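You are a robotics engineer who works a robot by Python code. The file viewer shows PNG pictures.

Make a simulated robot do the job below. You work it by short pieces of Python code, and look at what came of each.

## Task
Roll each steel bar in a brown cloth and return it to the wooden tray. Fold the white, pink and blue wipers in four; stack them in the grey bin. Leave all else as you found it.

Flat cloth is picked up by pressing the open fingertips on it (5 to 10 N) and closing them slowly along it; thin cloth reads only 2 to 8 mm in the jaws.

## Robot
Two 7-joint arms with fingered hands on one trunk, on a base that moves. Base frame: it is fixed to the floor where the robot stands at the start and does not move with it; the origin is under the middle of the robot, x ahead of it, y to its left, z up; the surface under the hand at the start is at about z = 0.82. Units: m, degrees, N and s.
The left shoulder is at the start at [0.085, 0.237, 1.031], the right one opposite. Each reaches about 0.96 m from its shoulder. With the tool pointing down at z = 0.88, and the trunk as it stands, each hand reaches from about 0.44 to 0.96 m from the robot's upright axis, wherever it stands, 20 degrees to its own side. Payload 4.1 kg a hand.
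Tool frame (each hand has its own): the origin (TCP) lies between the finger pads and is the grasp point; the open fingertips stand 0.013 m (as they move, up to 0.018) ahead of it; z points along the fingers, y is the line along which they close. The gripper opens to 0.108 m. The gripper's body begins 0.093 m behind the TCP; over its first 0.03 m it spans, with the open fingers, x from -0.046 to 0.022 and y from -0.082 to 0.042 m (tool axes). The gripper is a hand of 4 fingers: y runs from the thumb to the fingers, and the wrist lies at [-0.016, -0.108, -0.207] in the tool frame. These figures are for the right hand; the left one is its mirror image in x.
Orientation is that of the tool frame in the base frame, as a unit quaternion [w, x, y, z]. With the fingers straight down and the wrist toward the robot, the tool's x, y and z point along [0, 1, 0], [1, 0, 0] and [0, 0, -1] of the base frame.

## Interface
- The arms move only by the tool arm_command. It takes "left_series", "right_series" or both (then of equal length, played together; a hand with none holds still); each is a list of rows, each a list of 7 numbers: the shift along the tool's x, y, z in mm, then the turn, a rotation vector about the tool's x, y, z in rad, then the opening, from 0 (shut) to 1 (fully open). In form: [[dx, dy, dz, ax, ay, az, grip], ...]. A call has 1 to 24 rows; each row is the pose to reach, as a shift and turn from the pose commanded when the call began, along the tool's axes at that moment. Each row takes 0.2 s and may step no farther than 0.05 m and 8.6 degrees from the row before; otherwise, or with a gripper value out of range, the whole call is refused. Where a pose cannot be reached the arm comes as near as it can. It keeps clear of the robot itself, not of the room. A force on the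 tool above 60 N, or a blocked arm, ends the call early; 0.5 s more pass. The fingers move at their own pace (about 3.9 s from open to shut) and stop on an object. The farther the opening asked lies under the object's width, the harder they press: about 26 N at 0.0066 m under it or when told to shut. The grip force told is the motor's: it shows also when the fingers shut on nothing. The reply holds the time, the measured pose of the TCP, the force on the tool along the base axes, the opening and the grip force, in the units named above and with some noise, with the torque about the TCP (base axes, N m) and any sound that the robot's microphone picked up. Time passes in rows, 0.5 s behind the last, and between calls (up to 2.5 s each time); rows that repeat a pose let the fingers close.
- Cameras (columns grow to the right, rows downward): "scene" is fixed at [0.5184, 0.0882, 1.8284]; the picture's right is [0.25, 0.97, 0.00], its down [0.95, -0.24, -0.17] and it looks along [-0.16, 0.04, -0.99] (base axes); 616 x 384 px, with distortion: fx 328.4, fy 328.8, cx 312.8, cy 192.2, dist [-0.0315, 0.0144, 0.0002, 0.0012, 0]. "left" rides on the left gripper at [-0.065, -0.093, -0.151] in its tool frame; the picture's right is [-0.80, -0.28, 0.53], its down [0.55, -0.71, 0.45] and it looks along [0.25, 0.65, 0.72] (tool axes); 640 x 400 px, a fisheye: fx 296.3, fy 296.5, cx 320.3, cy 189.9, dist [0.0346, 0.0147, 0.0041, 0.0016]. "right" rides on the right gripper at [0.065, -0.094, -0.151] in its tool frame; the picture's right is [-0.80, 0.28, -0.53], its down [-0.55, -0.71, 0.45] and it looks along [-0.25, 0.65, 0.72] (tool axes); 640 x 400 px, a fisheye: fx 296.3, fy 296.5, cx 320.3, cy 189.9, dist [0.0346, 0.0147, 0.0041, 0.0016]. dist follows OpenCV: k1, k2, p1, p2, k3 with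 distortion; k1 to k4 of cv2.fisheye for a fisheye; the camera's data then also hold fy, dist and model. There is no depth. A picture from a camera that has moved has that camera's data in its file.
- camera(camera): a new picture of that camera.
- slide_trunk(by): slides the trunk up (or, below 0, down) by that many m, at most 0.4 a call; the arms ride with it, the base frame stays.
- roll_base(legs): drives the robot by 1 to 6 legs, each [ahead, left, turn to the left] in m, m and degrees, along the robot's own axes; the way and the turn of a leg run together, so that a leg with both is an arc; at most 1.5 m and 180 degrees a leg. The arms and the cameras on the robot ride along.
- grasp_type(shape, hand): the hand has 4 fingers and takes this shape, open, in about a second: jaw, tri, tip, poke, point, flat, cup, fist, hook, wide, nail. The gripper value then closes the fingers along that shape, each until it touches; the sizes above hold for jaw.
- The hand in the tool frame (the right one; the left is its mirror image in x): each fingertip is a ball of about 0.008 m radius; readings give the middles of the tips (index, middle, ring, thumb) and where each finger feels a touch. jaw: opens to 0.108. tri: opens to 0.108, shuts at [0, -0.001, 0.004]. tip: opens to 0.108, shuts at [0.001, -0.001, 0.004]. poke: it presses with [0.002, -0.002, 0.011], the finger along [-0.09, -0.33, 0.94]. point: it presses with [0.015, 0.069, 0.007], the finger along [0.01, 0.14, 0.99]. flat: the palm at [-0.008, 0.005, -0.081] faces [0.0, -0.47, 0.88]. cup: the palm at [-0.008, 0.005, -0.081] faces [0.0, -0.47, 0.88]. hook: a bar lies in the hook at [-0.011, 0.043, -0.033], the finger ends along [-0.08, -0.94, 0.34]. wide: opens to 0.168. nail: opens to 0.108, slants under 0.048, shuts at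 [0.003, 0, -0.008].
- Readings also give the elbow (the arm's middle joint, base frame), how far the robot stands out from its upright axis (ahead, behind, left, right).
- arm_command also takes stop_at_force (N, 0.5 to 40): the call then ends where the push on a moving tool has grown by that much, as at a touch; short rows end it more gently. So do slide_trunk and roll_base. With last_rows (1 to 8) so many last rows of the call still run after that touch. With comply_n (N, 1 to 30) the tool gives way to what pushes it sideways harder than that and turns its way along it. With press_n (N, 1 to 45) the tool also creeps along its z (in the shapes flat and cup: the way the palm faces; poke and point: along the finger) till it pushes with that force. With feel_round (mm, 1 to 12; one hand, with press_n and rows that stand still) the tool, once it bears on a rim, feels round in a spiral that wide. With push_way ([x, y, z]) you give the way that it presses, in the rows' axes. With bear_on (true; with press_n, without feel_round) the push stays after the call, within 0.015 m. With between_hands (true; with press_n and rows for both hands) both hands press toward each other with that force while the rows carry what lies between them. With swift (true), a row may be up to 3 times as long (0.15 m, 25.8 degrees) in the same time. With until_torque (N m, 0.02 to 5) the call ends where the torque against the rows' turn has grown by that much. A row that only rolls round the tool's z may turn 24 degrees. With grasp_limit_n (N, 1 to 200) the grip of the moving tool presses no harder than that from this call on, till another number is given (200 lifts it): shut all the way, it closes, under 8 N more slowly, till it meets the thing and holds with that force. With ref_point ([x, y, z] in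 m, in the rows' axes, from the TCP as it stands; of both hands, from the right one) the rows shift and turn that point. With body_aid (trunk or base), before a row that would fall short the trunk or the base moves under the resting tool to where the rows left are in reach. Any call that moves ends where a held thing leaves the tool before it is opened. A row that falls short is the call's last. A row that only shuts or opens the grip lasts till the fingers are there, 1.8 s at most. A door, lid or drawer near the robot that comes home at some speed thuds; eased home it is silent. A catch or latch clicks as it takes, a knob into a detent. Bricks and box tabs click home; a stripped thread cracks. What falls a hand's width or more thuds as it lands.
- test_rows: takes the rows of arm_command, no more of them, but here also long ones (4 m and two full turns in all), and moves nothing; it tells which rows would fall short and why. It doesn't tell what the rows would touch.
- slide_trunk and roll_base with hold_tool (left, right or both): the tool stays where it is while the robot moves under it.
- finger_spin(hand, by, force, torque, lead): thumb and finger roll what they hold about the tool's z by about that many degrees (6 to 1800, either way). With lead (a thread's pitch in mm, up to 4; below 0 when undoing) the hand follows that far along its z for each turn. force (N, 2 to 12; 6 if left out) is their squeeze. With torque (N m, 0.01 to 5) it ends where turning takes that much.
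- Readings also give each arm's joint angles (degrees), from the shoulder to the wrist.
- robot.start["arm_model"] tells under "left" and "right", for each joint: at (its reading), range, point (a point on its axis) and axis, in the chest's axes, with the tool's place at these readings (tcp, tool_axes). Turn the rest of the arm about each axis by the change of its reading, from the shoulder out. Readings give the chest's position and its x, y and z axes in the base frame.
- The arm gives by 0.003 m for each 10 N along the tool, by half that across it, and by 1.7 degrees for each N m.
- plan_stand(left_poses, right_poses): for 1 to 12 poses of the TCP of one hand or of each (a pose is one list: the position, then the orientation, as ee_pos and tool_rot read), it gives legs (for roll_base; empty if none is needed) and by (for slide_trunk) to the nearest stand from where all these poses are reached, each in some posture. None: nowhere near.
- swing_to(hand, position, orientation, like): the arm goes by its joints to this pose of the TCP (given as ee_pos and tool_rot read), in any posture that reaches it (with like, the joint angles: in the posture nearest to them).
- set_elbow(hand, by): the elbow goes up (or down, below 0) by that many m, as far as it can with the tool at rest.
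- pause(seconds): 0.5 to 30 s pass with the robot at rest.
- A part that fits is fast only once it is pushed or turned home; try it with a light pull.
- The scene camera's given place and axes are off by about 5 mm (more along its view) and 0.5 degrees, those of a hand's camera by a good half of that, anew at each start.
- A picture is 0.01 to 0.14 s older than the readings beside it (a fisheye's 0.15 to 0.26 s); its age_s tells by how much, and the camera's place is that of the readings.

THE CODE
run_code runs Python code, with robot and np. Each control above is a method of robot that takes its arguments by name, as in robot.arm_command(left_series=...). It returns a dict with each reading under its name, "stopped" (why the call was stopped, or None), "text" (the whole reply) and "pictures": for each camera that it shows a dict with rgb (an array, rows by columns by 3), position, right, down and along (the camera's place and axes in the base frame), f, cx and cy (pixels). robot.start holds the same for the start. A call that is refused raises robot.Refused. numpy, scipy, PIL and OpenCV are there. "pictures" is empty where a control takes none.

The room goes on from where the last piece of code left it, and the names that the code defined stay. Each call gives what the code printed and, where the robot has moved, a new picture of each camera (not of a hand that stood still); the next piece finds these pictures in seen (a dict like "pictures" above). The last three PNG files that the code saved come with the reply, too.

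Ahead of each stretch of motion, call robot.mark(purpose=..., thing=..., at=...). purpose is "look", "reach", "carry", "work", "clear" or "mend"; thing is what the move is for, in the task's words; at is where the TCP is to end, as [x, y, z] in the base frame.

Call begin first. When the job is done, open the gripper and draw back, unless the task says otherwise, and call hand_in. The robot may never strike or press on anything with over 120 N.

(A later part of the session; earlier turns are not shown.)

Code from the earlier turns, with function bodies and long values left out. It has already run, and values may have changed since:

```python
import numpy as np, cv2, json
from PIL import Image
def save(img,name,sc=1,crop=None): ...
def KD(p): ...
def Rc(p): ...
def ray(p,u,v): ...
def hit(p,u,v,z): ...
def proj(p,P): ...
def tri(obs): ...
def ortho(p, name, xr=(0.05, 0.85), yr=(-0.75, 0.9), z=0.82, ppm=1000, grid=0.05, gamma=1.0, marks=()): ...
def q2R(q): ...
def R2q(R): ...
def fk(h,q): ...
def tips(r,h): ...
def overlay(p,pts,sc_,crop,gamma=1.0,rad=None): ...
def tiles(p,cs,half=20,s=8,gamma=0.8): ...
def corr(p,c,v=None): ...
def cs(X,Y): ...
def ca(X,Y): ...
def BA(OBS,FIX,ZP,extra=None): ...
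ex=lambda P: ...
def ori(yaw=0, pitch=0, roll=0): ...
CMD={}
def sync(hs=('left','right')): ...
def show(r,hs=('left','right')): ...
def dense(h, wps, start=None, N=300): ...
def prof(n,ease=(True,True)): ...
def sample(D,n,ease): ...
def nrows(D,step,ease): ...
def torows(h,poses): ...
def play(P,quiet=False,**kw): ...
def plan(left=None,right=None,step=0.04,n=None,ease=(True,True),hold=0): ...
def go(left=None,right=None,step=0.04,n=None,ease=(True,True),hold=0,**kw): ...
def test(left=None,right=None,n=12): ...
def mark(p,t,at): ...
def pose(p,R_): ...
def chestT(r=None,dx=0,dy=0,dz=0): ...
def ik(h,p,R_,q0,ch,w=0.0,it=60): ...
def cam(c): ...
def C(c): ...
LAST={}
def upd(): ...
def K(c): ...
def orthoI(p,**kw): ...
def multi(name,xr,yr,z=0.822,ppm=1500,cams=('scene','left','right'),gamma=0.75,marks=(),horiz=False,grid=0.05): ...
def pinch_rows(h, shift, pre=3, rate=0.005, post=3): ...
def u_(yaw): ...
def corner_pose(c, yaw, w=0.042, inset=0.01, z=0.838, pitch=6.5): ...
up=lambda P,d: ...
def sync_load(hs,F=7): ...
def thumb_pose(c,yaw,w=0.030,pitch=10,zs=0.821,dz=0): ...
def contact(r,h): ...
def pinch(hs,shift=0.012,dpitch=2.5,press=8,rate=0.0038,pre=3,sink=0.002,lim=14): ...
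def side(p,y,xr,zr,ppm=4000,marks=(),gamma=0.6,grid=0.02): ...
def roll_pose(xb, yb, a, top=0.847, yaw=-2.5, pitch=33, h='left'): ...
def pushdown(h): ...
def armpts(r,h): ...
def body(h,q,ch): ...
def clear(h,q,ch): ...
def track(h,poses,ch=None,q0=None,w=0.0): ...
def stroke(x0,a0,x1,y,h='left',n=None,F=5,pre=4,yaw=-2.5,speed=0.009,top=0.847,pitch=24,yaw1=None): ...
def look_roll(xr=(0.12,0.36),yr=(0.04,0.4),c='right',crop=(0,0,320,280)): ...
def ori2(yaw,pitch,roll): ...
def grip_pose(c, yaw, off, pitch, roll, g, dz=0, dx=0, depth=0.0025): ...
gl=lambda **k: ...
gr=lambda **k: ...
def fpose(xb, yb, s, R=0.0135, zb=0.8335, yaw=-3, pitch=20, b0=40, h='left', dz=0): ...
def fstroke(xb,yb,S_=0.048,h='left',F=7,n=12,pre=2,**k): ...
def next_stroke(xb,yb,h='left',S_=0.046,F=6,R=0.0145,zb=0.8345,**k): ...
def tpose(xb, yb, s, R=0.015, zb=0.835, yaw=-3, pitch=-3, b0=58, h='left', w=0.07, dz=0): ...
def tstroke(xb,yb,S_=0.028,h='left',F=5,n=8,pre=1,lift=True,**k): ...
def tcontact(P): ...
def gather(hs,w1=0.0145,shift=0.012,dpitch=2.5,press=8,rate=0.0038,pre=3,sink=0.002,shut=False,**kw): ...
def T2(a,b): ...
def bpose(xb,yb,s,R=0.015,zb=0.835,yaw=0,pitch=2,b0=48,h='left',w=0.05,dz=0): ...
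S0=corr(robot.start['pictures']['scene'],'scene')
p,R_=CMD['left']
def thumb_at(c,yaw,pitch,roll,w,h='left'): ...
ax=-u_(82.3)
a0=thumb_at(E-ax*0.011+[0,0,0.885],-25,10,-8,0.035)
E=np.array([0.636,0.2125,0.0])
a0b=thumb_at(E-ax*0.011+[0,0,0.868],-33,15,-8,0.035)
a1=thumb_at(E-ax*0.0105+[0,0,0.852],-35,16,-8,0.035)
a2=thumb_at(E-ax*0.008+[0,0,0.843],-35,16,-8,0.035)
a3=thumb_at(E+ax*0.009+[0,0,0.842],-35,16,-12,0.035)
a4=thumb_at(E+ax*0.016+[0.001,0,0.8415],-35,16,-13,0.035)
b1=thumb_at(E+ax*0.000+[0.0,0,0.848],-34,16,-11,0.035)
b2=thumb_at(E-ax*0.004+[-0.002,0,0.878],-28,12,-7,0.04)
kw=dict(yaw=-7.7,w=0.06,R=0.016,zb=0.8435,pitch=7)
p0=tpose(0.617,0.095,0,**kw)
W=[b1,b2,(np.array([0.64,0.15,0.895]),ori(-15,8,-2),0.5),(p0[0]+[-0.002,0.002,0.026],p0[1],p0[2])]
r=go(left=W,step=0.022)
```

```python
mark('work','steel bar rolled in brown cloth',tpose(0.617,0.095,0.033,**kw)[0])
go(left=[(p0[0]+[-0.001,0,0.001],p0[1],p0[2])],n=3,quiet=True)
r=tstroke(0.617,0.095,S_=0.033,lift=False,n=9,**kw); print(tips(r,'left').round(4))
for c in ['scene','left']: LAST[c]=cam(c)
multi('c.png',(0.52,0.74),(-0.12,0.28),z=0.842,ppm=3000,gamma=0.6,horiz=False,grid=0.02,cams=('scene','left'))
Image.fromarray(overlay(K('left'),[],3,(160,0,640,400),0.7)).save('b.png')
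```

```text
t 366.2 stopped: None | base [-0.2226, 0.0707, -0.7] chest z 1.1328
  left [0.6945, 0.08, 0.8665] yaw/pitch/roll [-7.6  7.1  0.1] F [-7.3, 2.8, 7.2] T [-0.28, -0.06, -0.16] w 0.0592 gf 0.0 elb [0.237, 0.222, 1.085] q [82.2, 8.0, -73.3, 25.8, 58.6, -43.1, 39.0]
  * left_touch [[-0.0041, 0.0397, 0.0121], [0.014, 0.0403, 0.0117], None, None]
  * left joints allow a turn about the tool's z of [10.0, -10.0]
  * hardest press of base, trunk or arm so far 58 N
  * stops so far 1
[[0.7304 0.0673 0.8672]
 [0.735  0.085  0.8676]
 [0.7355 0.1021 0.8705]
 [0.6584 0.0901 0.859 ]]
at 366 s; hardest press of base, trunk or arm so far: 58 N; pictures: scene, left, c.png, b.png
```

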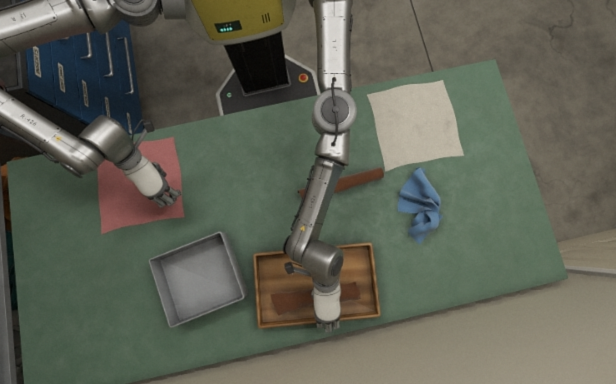

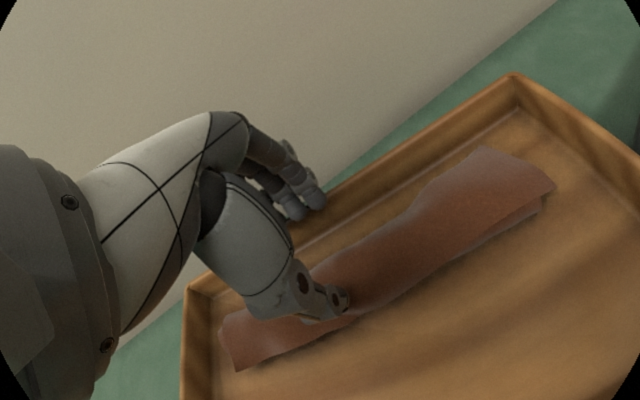

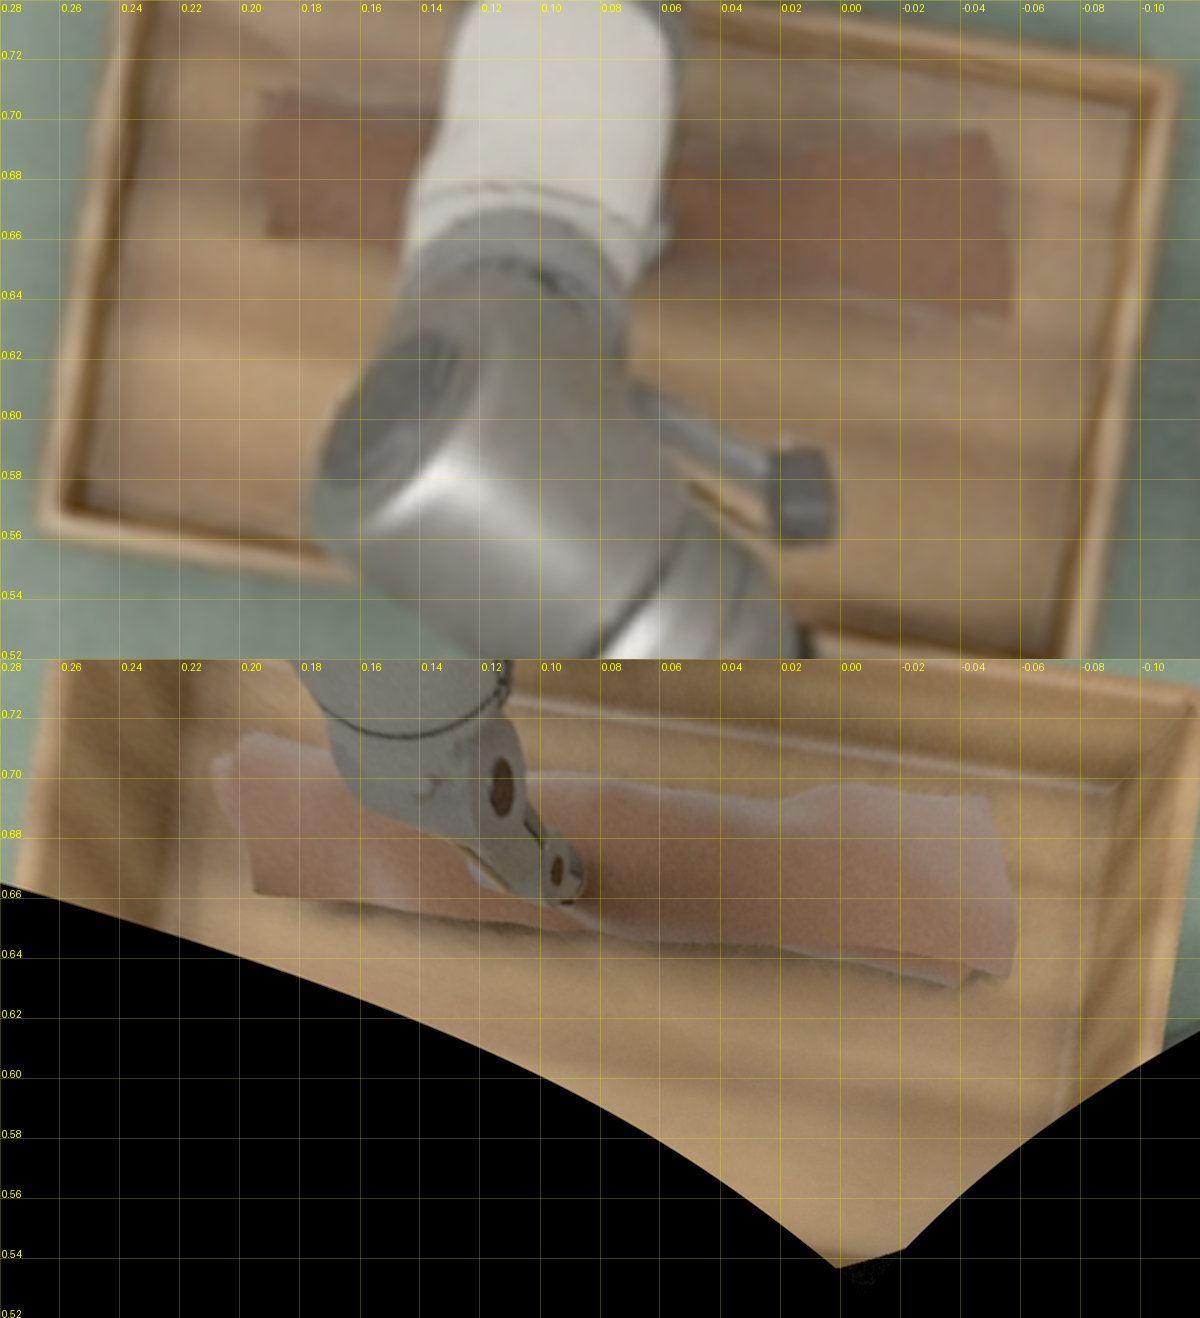

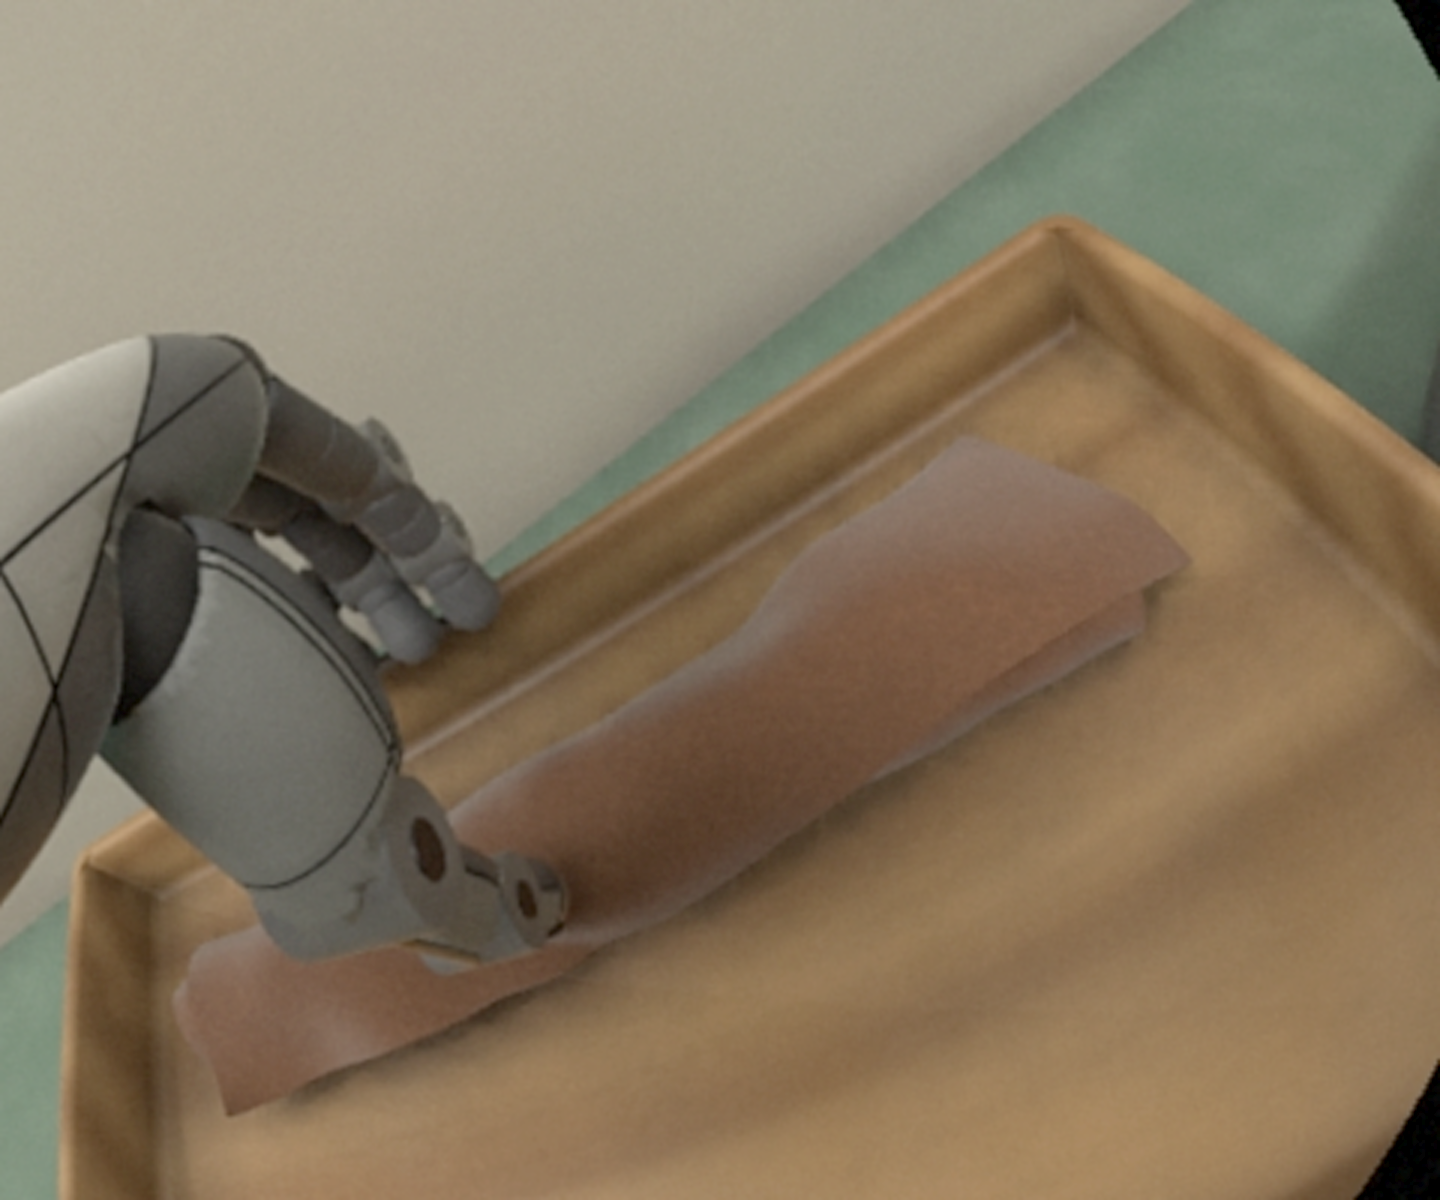

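```python
sync(['left']); p,R_=CMD['left']
def fingers_at(c,yaw,pitch,roll,w,h='left'):
    R_=ori(yaw,pitch,roll); return np.array(c,float)-R_@np.array([0,(w/2+0.008),0.004]),R_,w/0.108
uT=u_(-7.7)
f1=fingers_at([0.566,0.078,0.880],-7.7,2,-5,0.045)
f2=fingers_at([0.563,0.079,0.848],-7.7,0,-6,0.04)
f3=fingers_at(np.array([0.4965,0.088,0.848])+uT*0.0115,-7.7,0,-6,0.04)
mark('mend','wooden tray',f3[0])
W=[(p+[-0.006,0.001,0.024],R_,0.55),(np.array([0.61,0.082,0.897]),ori(-7.7,5,-2),0.48),f1,f2]
r=go(left=W,step=0.025,quiet=True); print(r['stopped'],r['left_contact_force'],r.get('left_touch'))
r=go(left=[f3],n=10); print(tips(r,'left').round(4))
for c in ['scene','left']: LAST[c]=cam(c)
A_=orthoI(S0,xr=(0.44,0.78),yr=(-0.20,0.30),z=0.858,ppm=2400,gamma=0.7,grid=0.05)
B_=orthoI(K('scene'),xr=(0.44,0.78),yr=(-0.20,0.30),z=0.858,ppm=2400,gamma=0.7,grid=0.05)
Image.fromarray(np.vstack([A_,B_])).save('a.png')
Image.fromarray(orthoI(K('scene'),xr=(0.28,0.46),yr=(0.04,0.42),z=0.838,ppm=3400,gamma=0.6,grid=0.02)).save('b.png')
```

```text
None [1.6, 1.6, -0.5] None
t 371.4 stopped: None | base [-0.2226, 0.0707, -0.7] chest z 1.1339
  left [0.4792, 0.0916, 0.8497] yaw/pitch/roll [-7.6  0.2 -6.1] F [8.0, 2.9, 1.0] T [-0.43, 0.47, -0.41] w 0.0391 gf 0.0 elb [0.204, 0.442, 1.031] q [63.9, 37.1, -67.8, 101.5, 38.7, -71.5, 75.1]
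  * left_touch [[-0.0087, 0.0208, 0.0041], [0.0099, 0.0211, 0.0041], [0.0264, 0.0219, 0.0], None]
  * left joints allow a turn about the tool's z of [130.0, -130.0]
  * hardest press of base, trunk or arm so far 58 N
  * stops so far 1
[[0.505  0.0788 0.8464]
 [0.5081 0.0978 0.8448]
 [0.5106 0.1142 0.847 ]
 [0.4516 0.0973 0.8461]]
at 371 s; hardest press of base, trunk or arm so far: 58 N; pictures: scene, left, a.png, b.png
```

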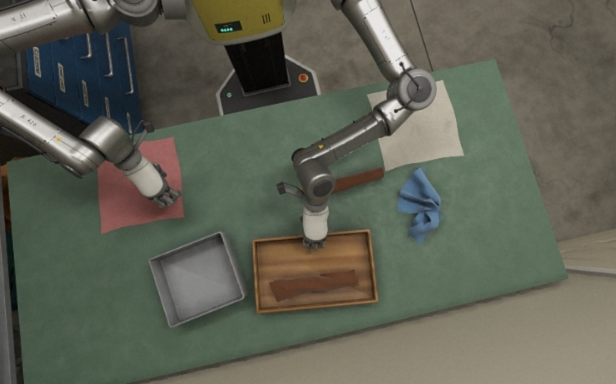

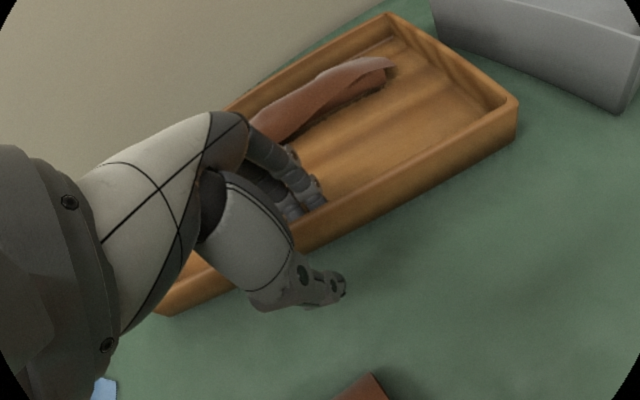

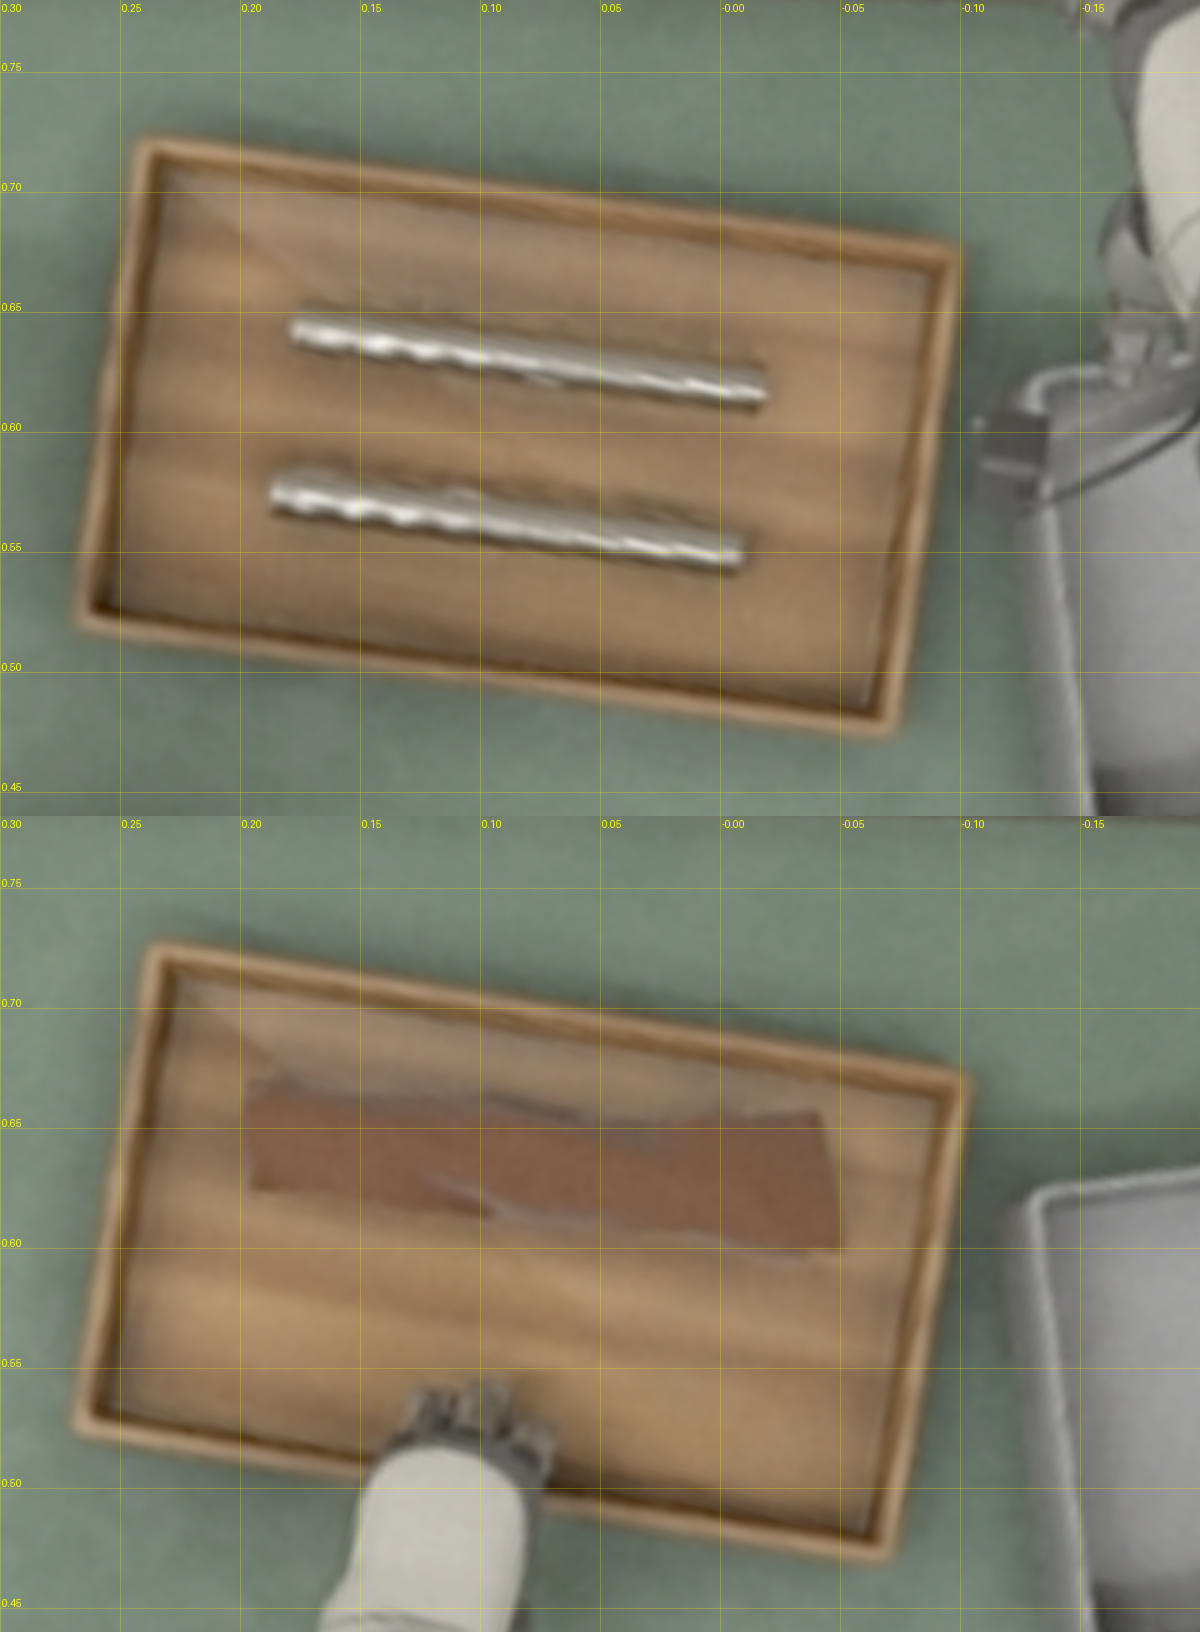

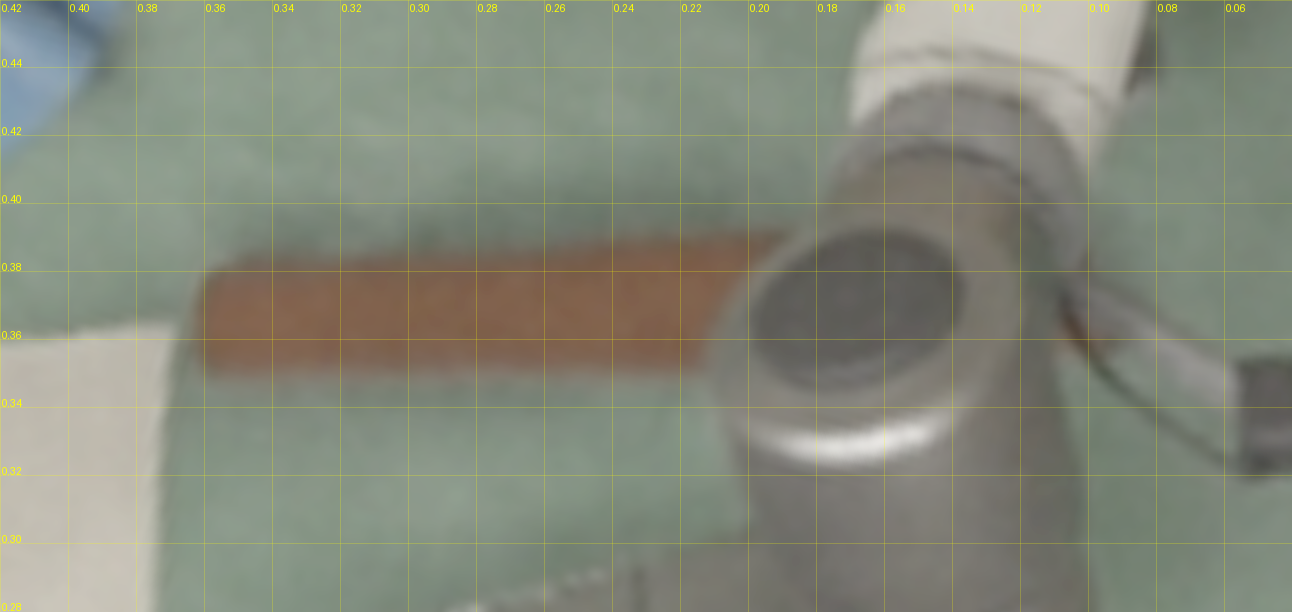

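```python
sync()
def two(c,yaw,d=0.066,roll=11,toe=3,pitch=2,g=0.0):
    c=np.array(c,float); v=u_(yaw+90)
    return (c+v*d,ori(yaw-toe,pitch,-roll),g),(c-v*d,ori(yaw+toe,pitch,roll),g)
C1=np.array([0.371,0.229,0.8345])
gl,gr=two(C1,2.5,g=0.56)
p,R_=CMD['left']
WL=[(p+[0.006,0,0.030],R_,0.40),(np.array([0.46,0.16,0.897]),ori(-5,1,-8),0.46),(np.array([0.385,0.28,0.895]),gl[1],0.56),up(gl,0.035)]
WR=[(np.array([0.30,-0.12,0.908]),ori(10,-3,4),0.48),(np.array([0.352,0.10,0.90]),ori(6,1,10),0.56),up(gr,0.035)]
C2=np.array([0.558,0.090,0.8425])
tl,tr=two(C2,-8.2)
track('left',WL+[gl,up(gl,0.06),up(tl,0.055),tl]); track('right',WR+[gr,up(gr,0.06),up(tr,0.055),tr])
test(left=WL+[gl],right=WR+[gr],n=16)
```

```text
left [0.485 0.092 0.88 ] err 0.0000 [ 67.  38. -66. 102.  42. -73.  74.] elb [0.22 0.44 1.05] clear (0.147, 'table') (0.162, 'table')
  left [0.46  0.16  0.897] err 0.0000 [ 62.  48. -63. 112.  43. -73.  76.] elb [0.18 0.51 1.05] clear (0.162, 'table') (0.168, 'table')
  left [0.385 0.28  0.895] err 0.0000 [ 48.  68. -56. 130.  41. -68.  81.] elb [0.08 0.62 1.07] clear (0.168, 'table') (0.185, 'table')
  left [0.368 0.295 0.87 ] err 0.0001 [ 44.  70. -57. 131.  37. -65.  82.] elb [0.05 0.63 1.06] clear (0.162, 'table') (0.162, 'table')
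  left [0.368 0.295 0.834] err 0.0001 [ 40.  68. -58. 129.  32. -63.  82.] elb [0.05 0.63 1.04] clear (0.127, 'table') (0.127, 'table')
  left [0.368 0.295 0.895] err 0.0002 [ 46.  72. -56. 132.  40. -66.  81.] elb [0.06 0.63 1.08] clear (0.137, 'table') (0.187, 'table')
  left [0.567 0.155 0.898] err 0.0000 [ 68.  42. -63.  88.  54. -58.  57.] elb [0.21 0.46 1.07] clear (0.172, 'tray') (0.172, 'tray')
  left [0.567 0.155 0.842] err 0.0001 [ 64.  39. -64.  85.  49. -54.  57.] elb [0.21 0.45 1.04] clear (0.118, 'tray') (0.118, 'tray')
  right [ 0.3   -0.12   0.908] err 0.0000 [  73.   73.  -70.  123. -116.   64. -116.] elb [ 0.1  -0.47  1.18] clear (0.223, 'table') (0.226, 'table')
  right [0.352 0.1   0.9  ] err 0.0000 [  80.   38.  -70.  107. -129.   76.  -95.] elb [ 0.23 -0.29  1.13] clear (0.216, 'table') (0.216, 'table')
  right [0.374 0.163 0.87 ] err 0.0002 [  80.   28.  -71.   97. -134.   74.  -94.] elb [ 0.24 -0.23  1.11] clear (0.185, 'table') (0.185, 'table')
  right [0.374 0.163 0.834] err 0.0000 [  77.   27.  -73.   96. -137.   72.  -93.] elb [ 0.24 -0.23  1.08] clear (0.15, 'table') (0.15, 'table')
  right [0.374 0.163 0.895] err 0.0001 [  82.   29.  -70.   98. -131.   75.  -94.] elb [ 0.24 -0.23  1.12] clear (0.16, 'table') (0.207, 'bin')
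  right [0.549 0.025 0.898] err 0.0000 [  79.   37.  -68.   72. -124.   62. -115.] elb [ 0.23 -0.29  1.12] clear (0.163, 'bin') (0.163, 'bin')
  right [0.549 0.025 0.842] err 0.0001 [  75.   35.  -69.   70. -127.   58. -113.] elb [ 0.23 -0.28  1.09] clear (0.117, 'bin') (0.117, 'bin')
every row is in reach
left fingertips at the last pose, as now bent (base frame): [[0.395, 0.285, 0.833], [0.396, 0.304, 0.83], [0.396, 0.321, 0.83], [0.34, 0.296, 0.83]]
right fingertips at the last pose, as now bent (base frame): [[0.405, 0.175, 0.833], [0.407, 0.157, 0.829], [0.409, 0.138, 0.83], [0.342, 0.158, 0.829]]
at 371 s; hardest press of base, trunk or arm so far: 58 N; pictures: scene
```

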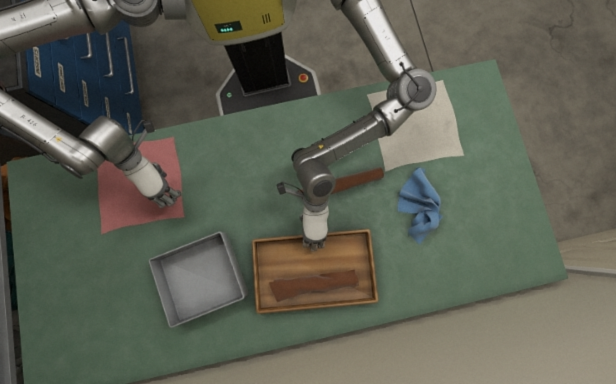

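```python
mark('reach','steel bar rolled in brown cloth',gl[0])
r=go(left=WL,right=WR,step=0.04)
for c in ['scene','left','right']: LAST[c]=cam(c)
multi('c.png',(0.29,0.45),(0.04,0.42),z=0.838,ppm=3200,gamma=0.6,horiz=False,grid=0.02,marks=[gl[0],gr[0]])
```

```text
t 375.2 stopped: None | base [-0.2226, 0.0707, -0.7] chest z 1.1336
  left [0.368, 0.2953, 0.869] yaw/pitch/roll [ -0.8   1.6 -11.1] F [0.8, 2.9, 0.7] T [-0.43, 0.17, -0.2] w 0.0592 gf 0.1 elb [0.053, 0.63, 1.068] q [44.8, 70.5, -58.1, 130.8, 37.0, -64.1, 81.8]
  right [0.3742, 0.1626, 0.8686] yaw/pitch/roll [ 5.6  2.1 10.7] F [-0.5, -0.8, -0.7] T [0.28, 0.07, 0.03] w 0.0595 gf 0.2 elb [0.238, -0.233, 1.109] q [79.7, 28.7, -71.6, 97.4, -133.7, 73.7, -93.7]
  * left joints allow a turn about the tool's z of [50.0, -60.0]
  * right joints allow a turn about the tool's z of [300.0, -50.0]
  * hardest press of base, trunk or arm so far 58 N
  * stops so far 1
at 375 s; hardest press of base, trunk or arm so far: 58 N; pictures: scene, right, left, c.png
```

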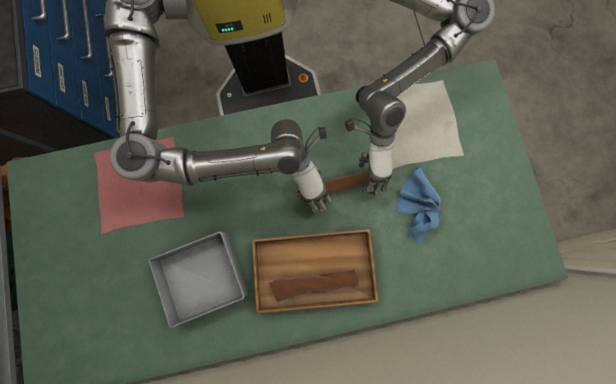

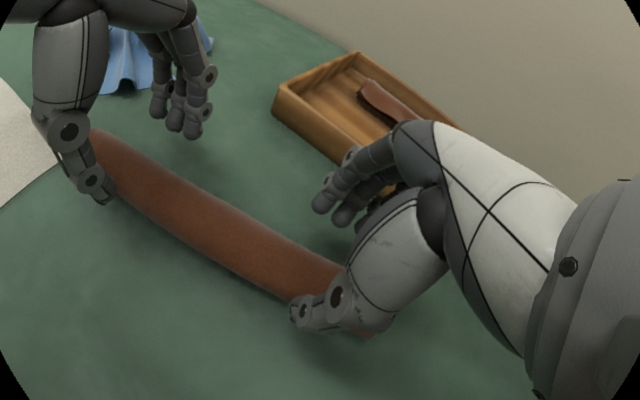

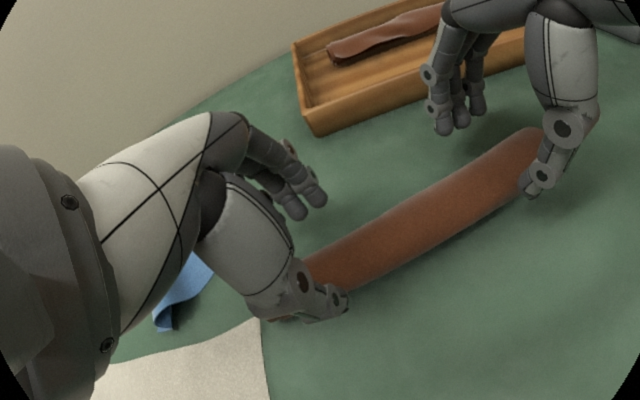

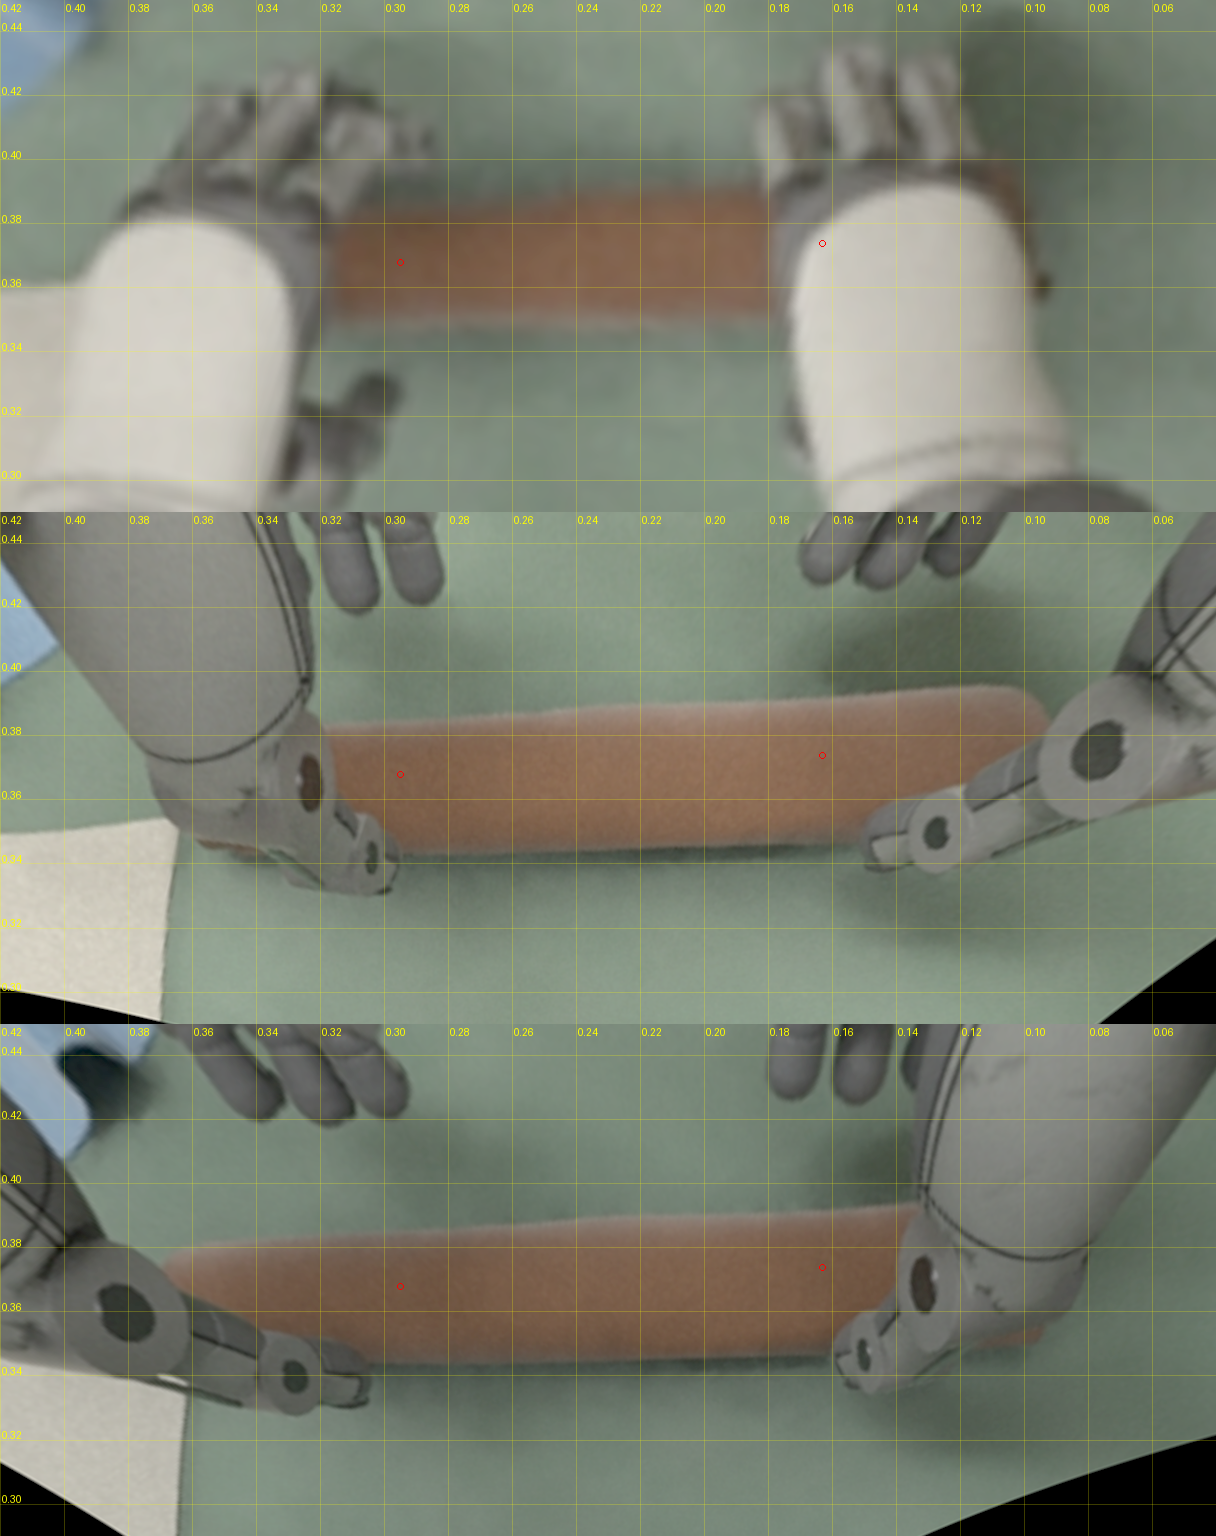

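```python
C1=np.array([0.369,0.229,0.8345])
gl,gr=two(C1,2.3,g=0.56)
r=go(left=[gl],right=[gr],n=5,quiet=True)
gs=(0.49,0.42,0.35,0.28,0.0,0.0,0.0)
r=play({'left':[(gl[0],gl[1],g) for g in gs],'right':[(gr[0],gr[1],g) for g in gs]},grasp_limit_n=18)
print(tips(r,'left').round(4),tips(r,'right').round(4))
if not r['stopped'] and min(r['left_gripper_width'],r['right_gripper_width'])>0.015:
    mark('carry','steel bar rolled in brown cloth',tl[0])
    l,rr=two(C1+[0.002,-0.002,0.03],2.3)
    r=go(left=[l],right=[rr],n=6,ease=(True,False)); print(r['left_fingertips'],r['right_fingertips'])
```

```text
t 377.4 stopped: stopped in row 1 (left hand): the held thing left the tool; the commanded pose is now the measured one | base [-0.2226, 0.0707, -0.7] chest z 1.1336
  left [0.366, 0.2953, 0.8346] yaw/pitch/roll [ -0.8   1.7 -11.2] F [1.5, 2.4, -0.8] T [-0.39, 0.15, -0.13] w 0.0523 gf 0.0 elb [0.048, 0.626, 1.044] q [41.1, 68.3, -59.3, 128.7, 32.0, -62.2, 81.9]
  right [0.3718, 0.1627, 0.8345] yaw/pitch/roll [ 5.2  2.1 11. ] F [-0.7, 0.7, 0.5] T [-0.06, -0.12, -0.04] w 0.0476 gf 0.0 elb [0.235, -0.232, 1.089] q [77.2, 27.6, -73.5, 96.8, -137.2, 72.1, -91.8]
  * left_mean force [1.41, 2.09, -0.53]
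  * right_mean force [-1.2, 0.18, 0.43]
  * right_touch [None, None, None, [-0.0092, -0.0318, 0.0114]]
  * left joints allow a turn about the tool's z of [50.0, -50.0]
  * right joints allow a turn about the tool's z of [330.0, -50.0]
  * hardest press of base, trunk or arm so far 58 N
  * stops so far 1
  * stopped in row 1 (left hand) the held thing left the tool; the commanded pose is now the measured one
[[0.3993 0.2857 0.834 ]
 [0.4004 0.3031 0.8301]
 [0.4021 0.3211 0.8303]
 [0.3314 0.2971 0.8302]] [[0.4037 0.1755 0.833 ]
 [0.4059 0.1572 0.8301]
 [0.4096 0.1384 0.83  ]
 [0.3422 0.1587 0.8298]]
at 378 s; hardest press of base, trunk or arm so far: 58 N; pictures: scene, right, left
```

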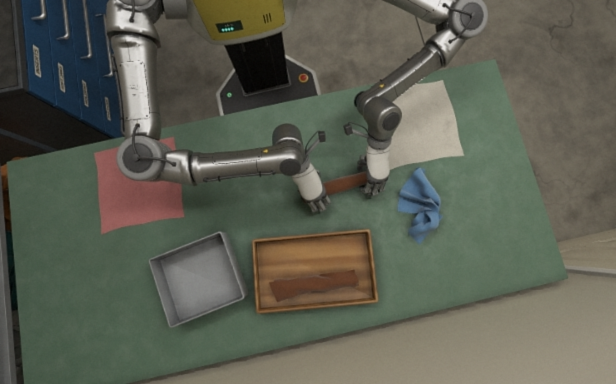

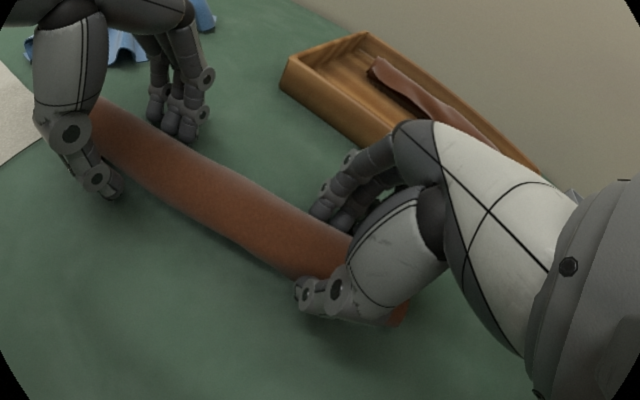

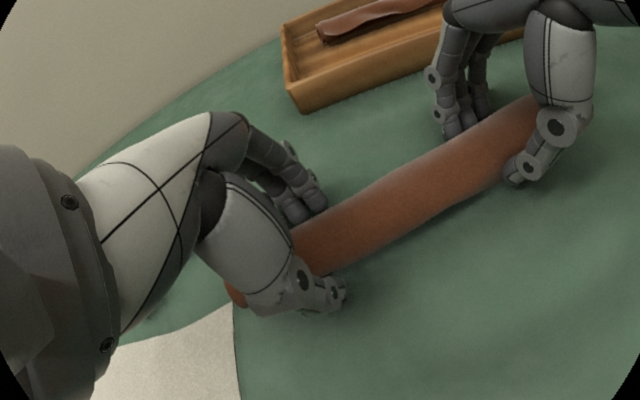

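```python
gs=(0.38,0.31,0.0,0.0,0.0)
mark('reach','steel bar rolled in brown cloth',gl[0])
r=play({'left':[(gl[0],gl[1],g) for g in gs],'right':[(gr[0],gr[1],g) for g in gs]},grasp_limit_n=18)
print(tips(r,'left').round(4),tips(r,'right').round(4))
if not r['stopped'] and min(r['left_gripper_width'],r['right_gripper_width'])>0.015:
    mark('carry','steel bar rolled in brown cloth',tl[0])
    l,rr=two(C1+[0.002,-0.002,0.03],2.3)
    r=go(left=[l],right=[rr],n=6,ease=(True,False)); print(r['left_fingertips'],r['right_fingertips'])
```

```text
t 379.6 stopped: None | base [-0.2226, 0.0707, -0.7] chest z 1.1336
  left [0.3661, 0.2954, 0.8348] yaw/pitch/roll [ -0.8   1.7 -11.2] F [4.7, 3.8, 0.5] T [-0.47, 0.3, -0.28] w 0.0244 gf 17.8 elb [0.047, 0.626, 1.044] q [41.1, 68.3, -59.2, 128.7, 32.1, -62.2, 81.9]
  right [0.3719, 0.1632, 0.8355] yaw/pitch/roll [ 5.1  2.1 11.1] F [-6.0, 1.7, 0.9] T [0.22, -0.47, -0.17] w 0.0258 gf 17.9 elb [0.235, -0.232, 1.089] q [77.2, 27.7, -73.5, 96.8, -137.2, 72.1, -91.7]
  * left_mean force [1.07, 2.7, 0.06]
  * left_touch [[-0.0089, 0.0129, 0.003], None, None, [0.0004, -0.0127, 0.0009]]
  * right_mean force [-1.68, 0.31, 0.2]
  * right_touch [[0.0095, 0.0129, 0.0043], None, None, None]
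  * left joints allow a turn about the tool's z of [50.0, -50.0]
  * right joints allow a turn about the tool's z of [330.0, -50.0]
  * hardest press of base, trunk or arm so far 58 N
  * stops so far 1
[[0.3859 0.2867 0.8325]
 [0.3846 0.3042 0.8296]
 [0.3842 0.3208 0.8306]
 [0.3451 0.2961 0.8307]] [[0.3911 0.1744 0.8335]
 [0.3937 0.1561 0.8304]
 [0.3935 0.1377 0.8305]
 [0.3513 0.1612 0.8323]]
t 381.7 stopped: None | base [-0.2226, 0.0707, -0.7] chest z 1.1336
  left [0.3685, 0.2925, 0.863] yaw/pitch/roll [ -0.7   2.  -11. ] F [-1.6, 2.3, 1.2] T [-0.28, 0.21, -0.22] w 0.0204 gf 17.6 elb [0.053, 0.627, 1.059] q [43.7, 69.4, -57.8, 130.7, 35.3, -64.7, 82.0]
  right [0.3739, 0.1611, 0.8636] yaw/pitch/roll [ 4.9  2.  11. ] F [-2.6, 1.0, 1.9] T [0.12, -0.06, -0.18] w 0.0206 gf 18.0 elb [0.237, -0.235, 1.108] q [79.5, 28.9, -72.1, 97.7, -134.2, 73.5, -92.5]
  * left_touch [[-0.0098, 0.013, 0.002], None, None, [0.0014, -0.0131, -0.0009]]
  * right_touch [[0.0103, 0.0129, 0.0018], None, None, None]
  * left joints allow a turn about the tool's z of [50.0, -50.0]
  * right joints allow a turn about the tool's z of [300.0, -50.0]
  * hardest press of base, trunk or arm so far 58 N
  * stops so far 1
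[[-0.0092, 0.0179, 0.004], [0.0097, 0.0167, 0.0048], [0.0275, 0.0173, 0.0003], [0.001, -0.0197, 0.0033]] [[0.0091, 0.019, 0.0038], [-0.0097, 0.0167, 0.005], [-0.0283, 0.0172, -0.0005], [0.0006, -0.0177, 0.0016]]
at 382 s; hardest press of base, trunk or arm so far: 58 N; pictures: scene, right, left
```

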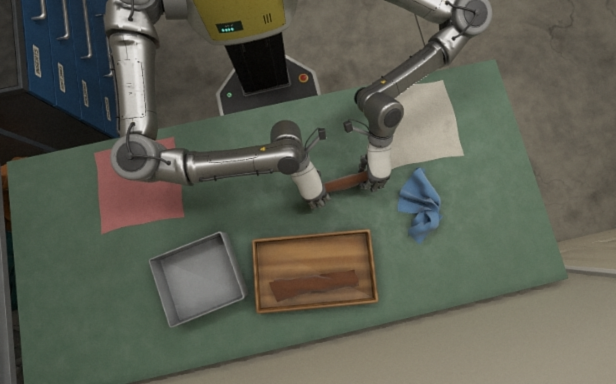

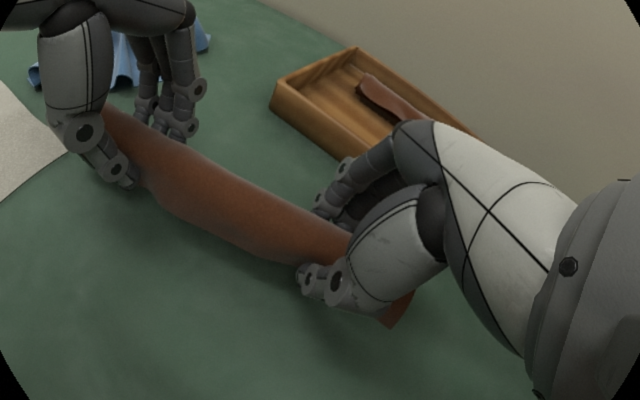

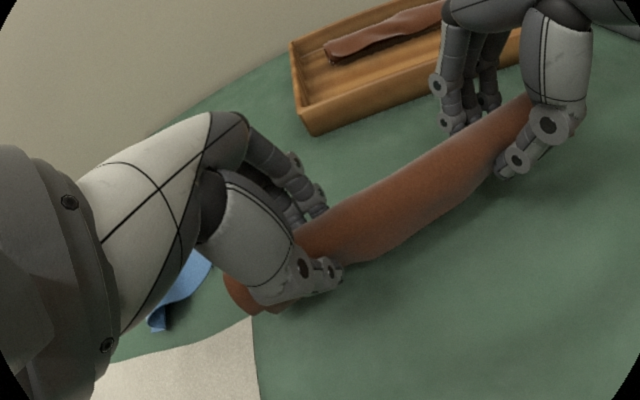

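```python
way=[(C1+[0.02,-0.02,0.062],1.0),(np.array([0.47,0.145,0.912]),-4),(np.array([0.555,0.094,0.905]),-8),(C2+u_(-8.2)*0.010+[0,0,0.036],-8.2)]
WL=[two(c,y)[0] for c,y in way]; WR=[two(c,y)[1] for c,y in way]
# same parameter for both hands so that their spacing stays fixed
def two_path(way,start,n,**k):
    cs=np.array([start[0]]+[w[0] for w in way]); ys=np.array([start[1]]+[w[1] for w in way])
    d=np.r_[0,np.cumsum(np.linalg.norm(np.diff(cs,axis=0),axis=1))]
    from scipy.interpolate import PchipInterpolator as PI
    s=prof(n)*d[-1]; C=PI(d,cs)(s); Y=PI(d,ys)(s)
    T=[two(c,y,**k) for c,y in zip(C,Y)]
    return {'left':[t[0] for t in T],'right':[t[1] for t in T]}
mark('carry','steel bar rolled in brown cloth',tl[0])
r=play(two_path(way,(C1+[0.002,-0.002,0.03],2.3),16))
for c in ['scene','left','right']: LAST[c]=cam(c)
Image.fromarray(orthoI(K('scene'),xr=(0.44,0.78),yr=(-0.20,0.30),z=0.865,ppm=2400,gamma=0.7,grid=0.05)).save('a.png')
```

```text
t 387.4 stopped: None | base [-0.2226, 0.0707, -0.7] chest z 1.1333
  left [0.5778, 0.1536, 0.878] yaw/pitch/roll [-11.2   1.9 -11.1] F [1.2, 1.8, -4.2] T [-0.69, 0.19, -0.26] w 0.0184 gf 17.9 elb [0.209, 0.452, 1.06] q [67.2, 39.8, -63.5, 84.4, 52.7, -56.3, 55.9]
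  right [0.5587, 0.0231, 0.8783] yaw/pitch/roll [-5.2  1.9 11.1] F [-0.1, 2.5, -4.4] T [0.13, 0.11, -0.24] w 0.0178 gf 18.1 elb [0.227, -0.281, 1.115] q [78.0, 35.9, -68.1, 69.3, -124.0, 59.3, -115.7]
  * left_touch [[-0.0092, 0.0116, 0.0014], [0.0089, 0.0092, 0.002], None, None]
  * right_touch [[0.0105, 0.0113, 0.0022], None, None, None]
  * left joints allow a turn about the tool's z of [70.0, -40.0]
  * right joints allow a turn about the tool's z of [80.0, -30.0]
  * hardest press of base, trunk or arm so far 58 N
  * stops so far 1
at 389 s; hardest press of base, trunk or arm so far: 58 N; pictures: scene, right, left, a.png
```

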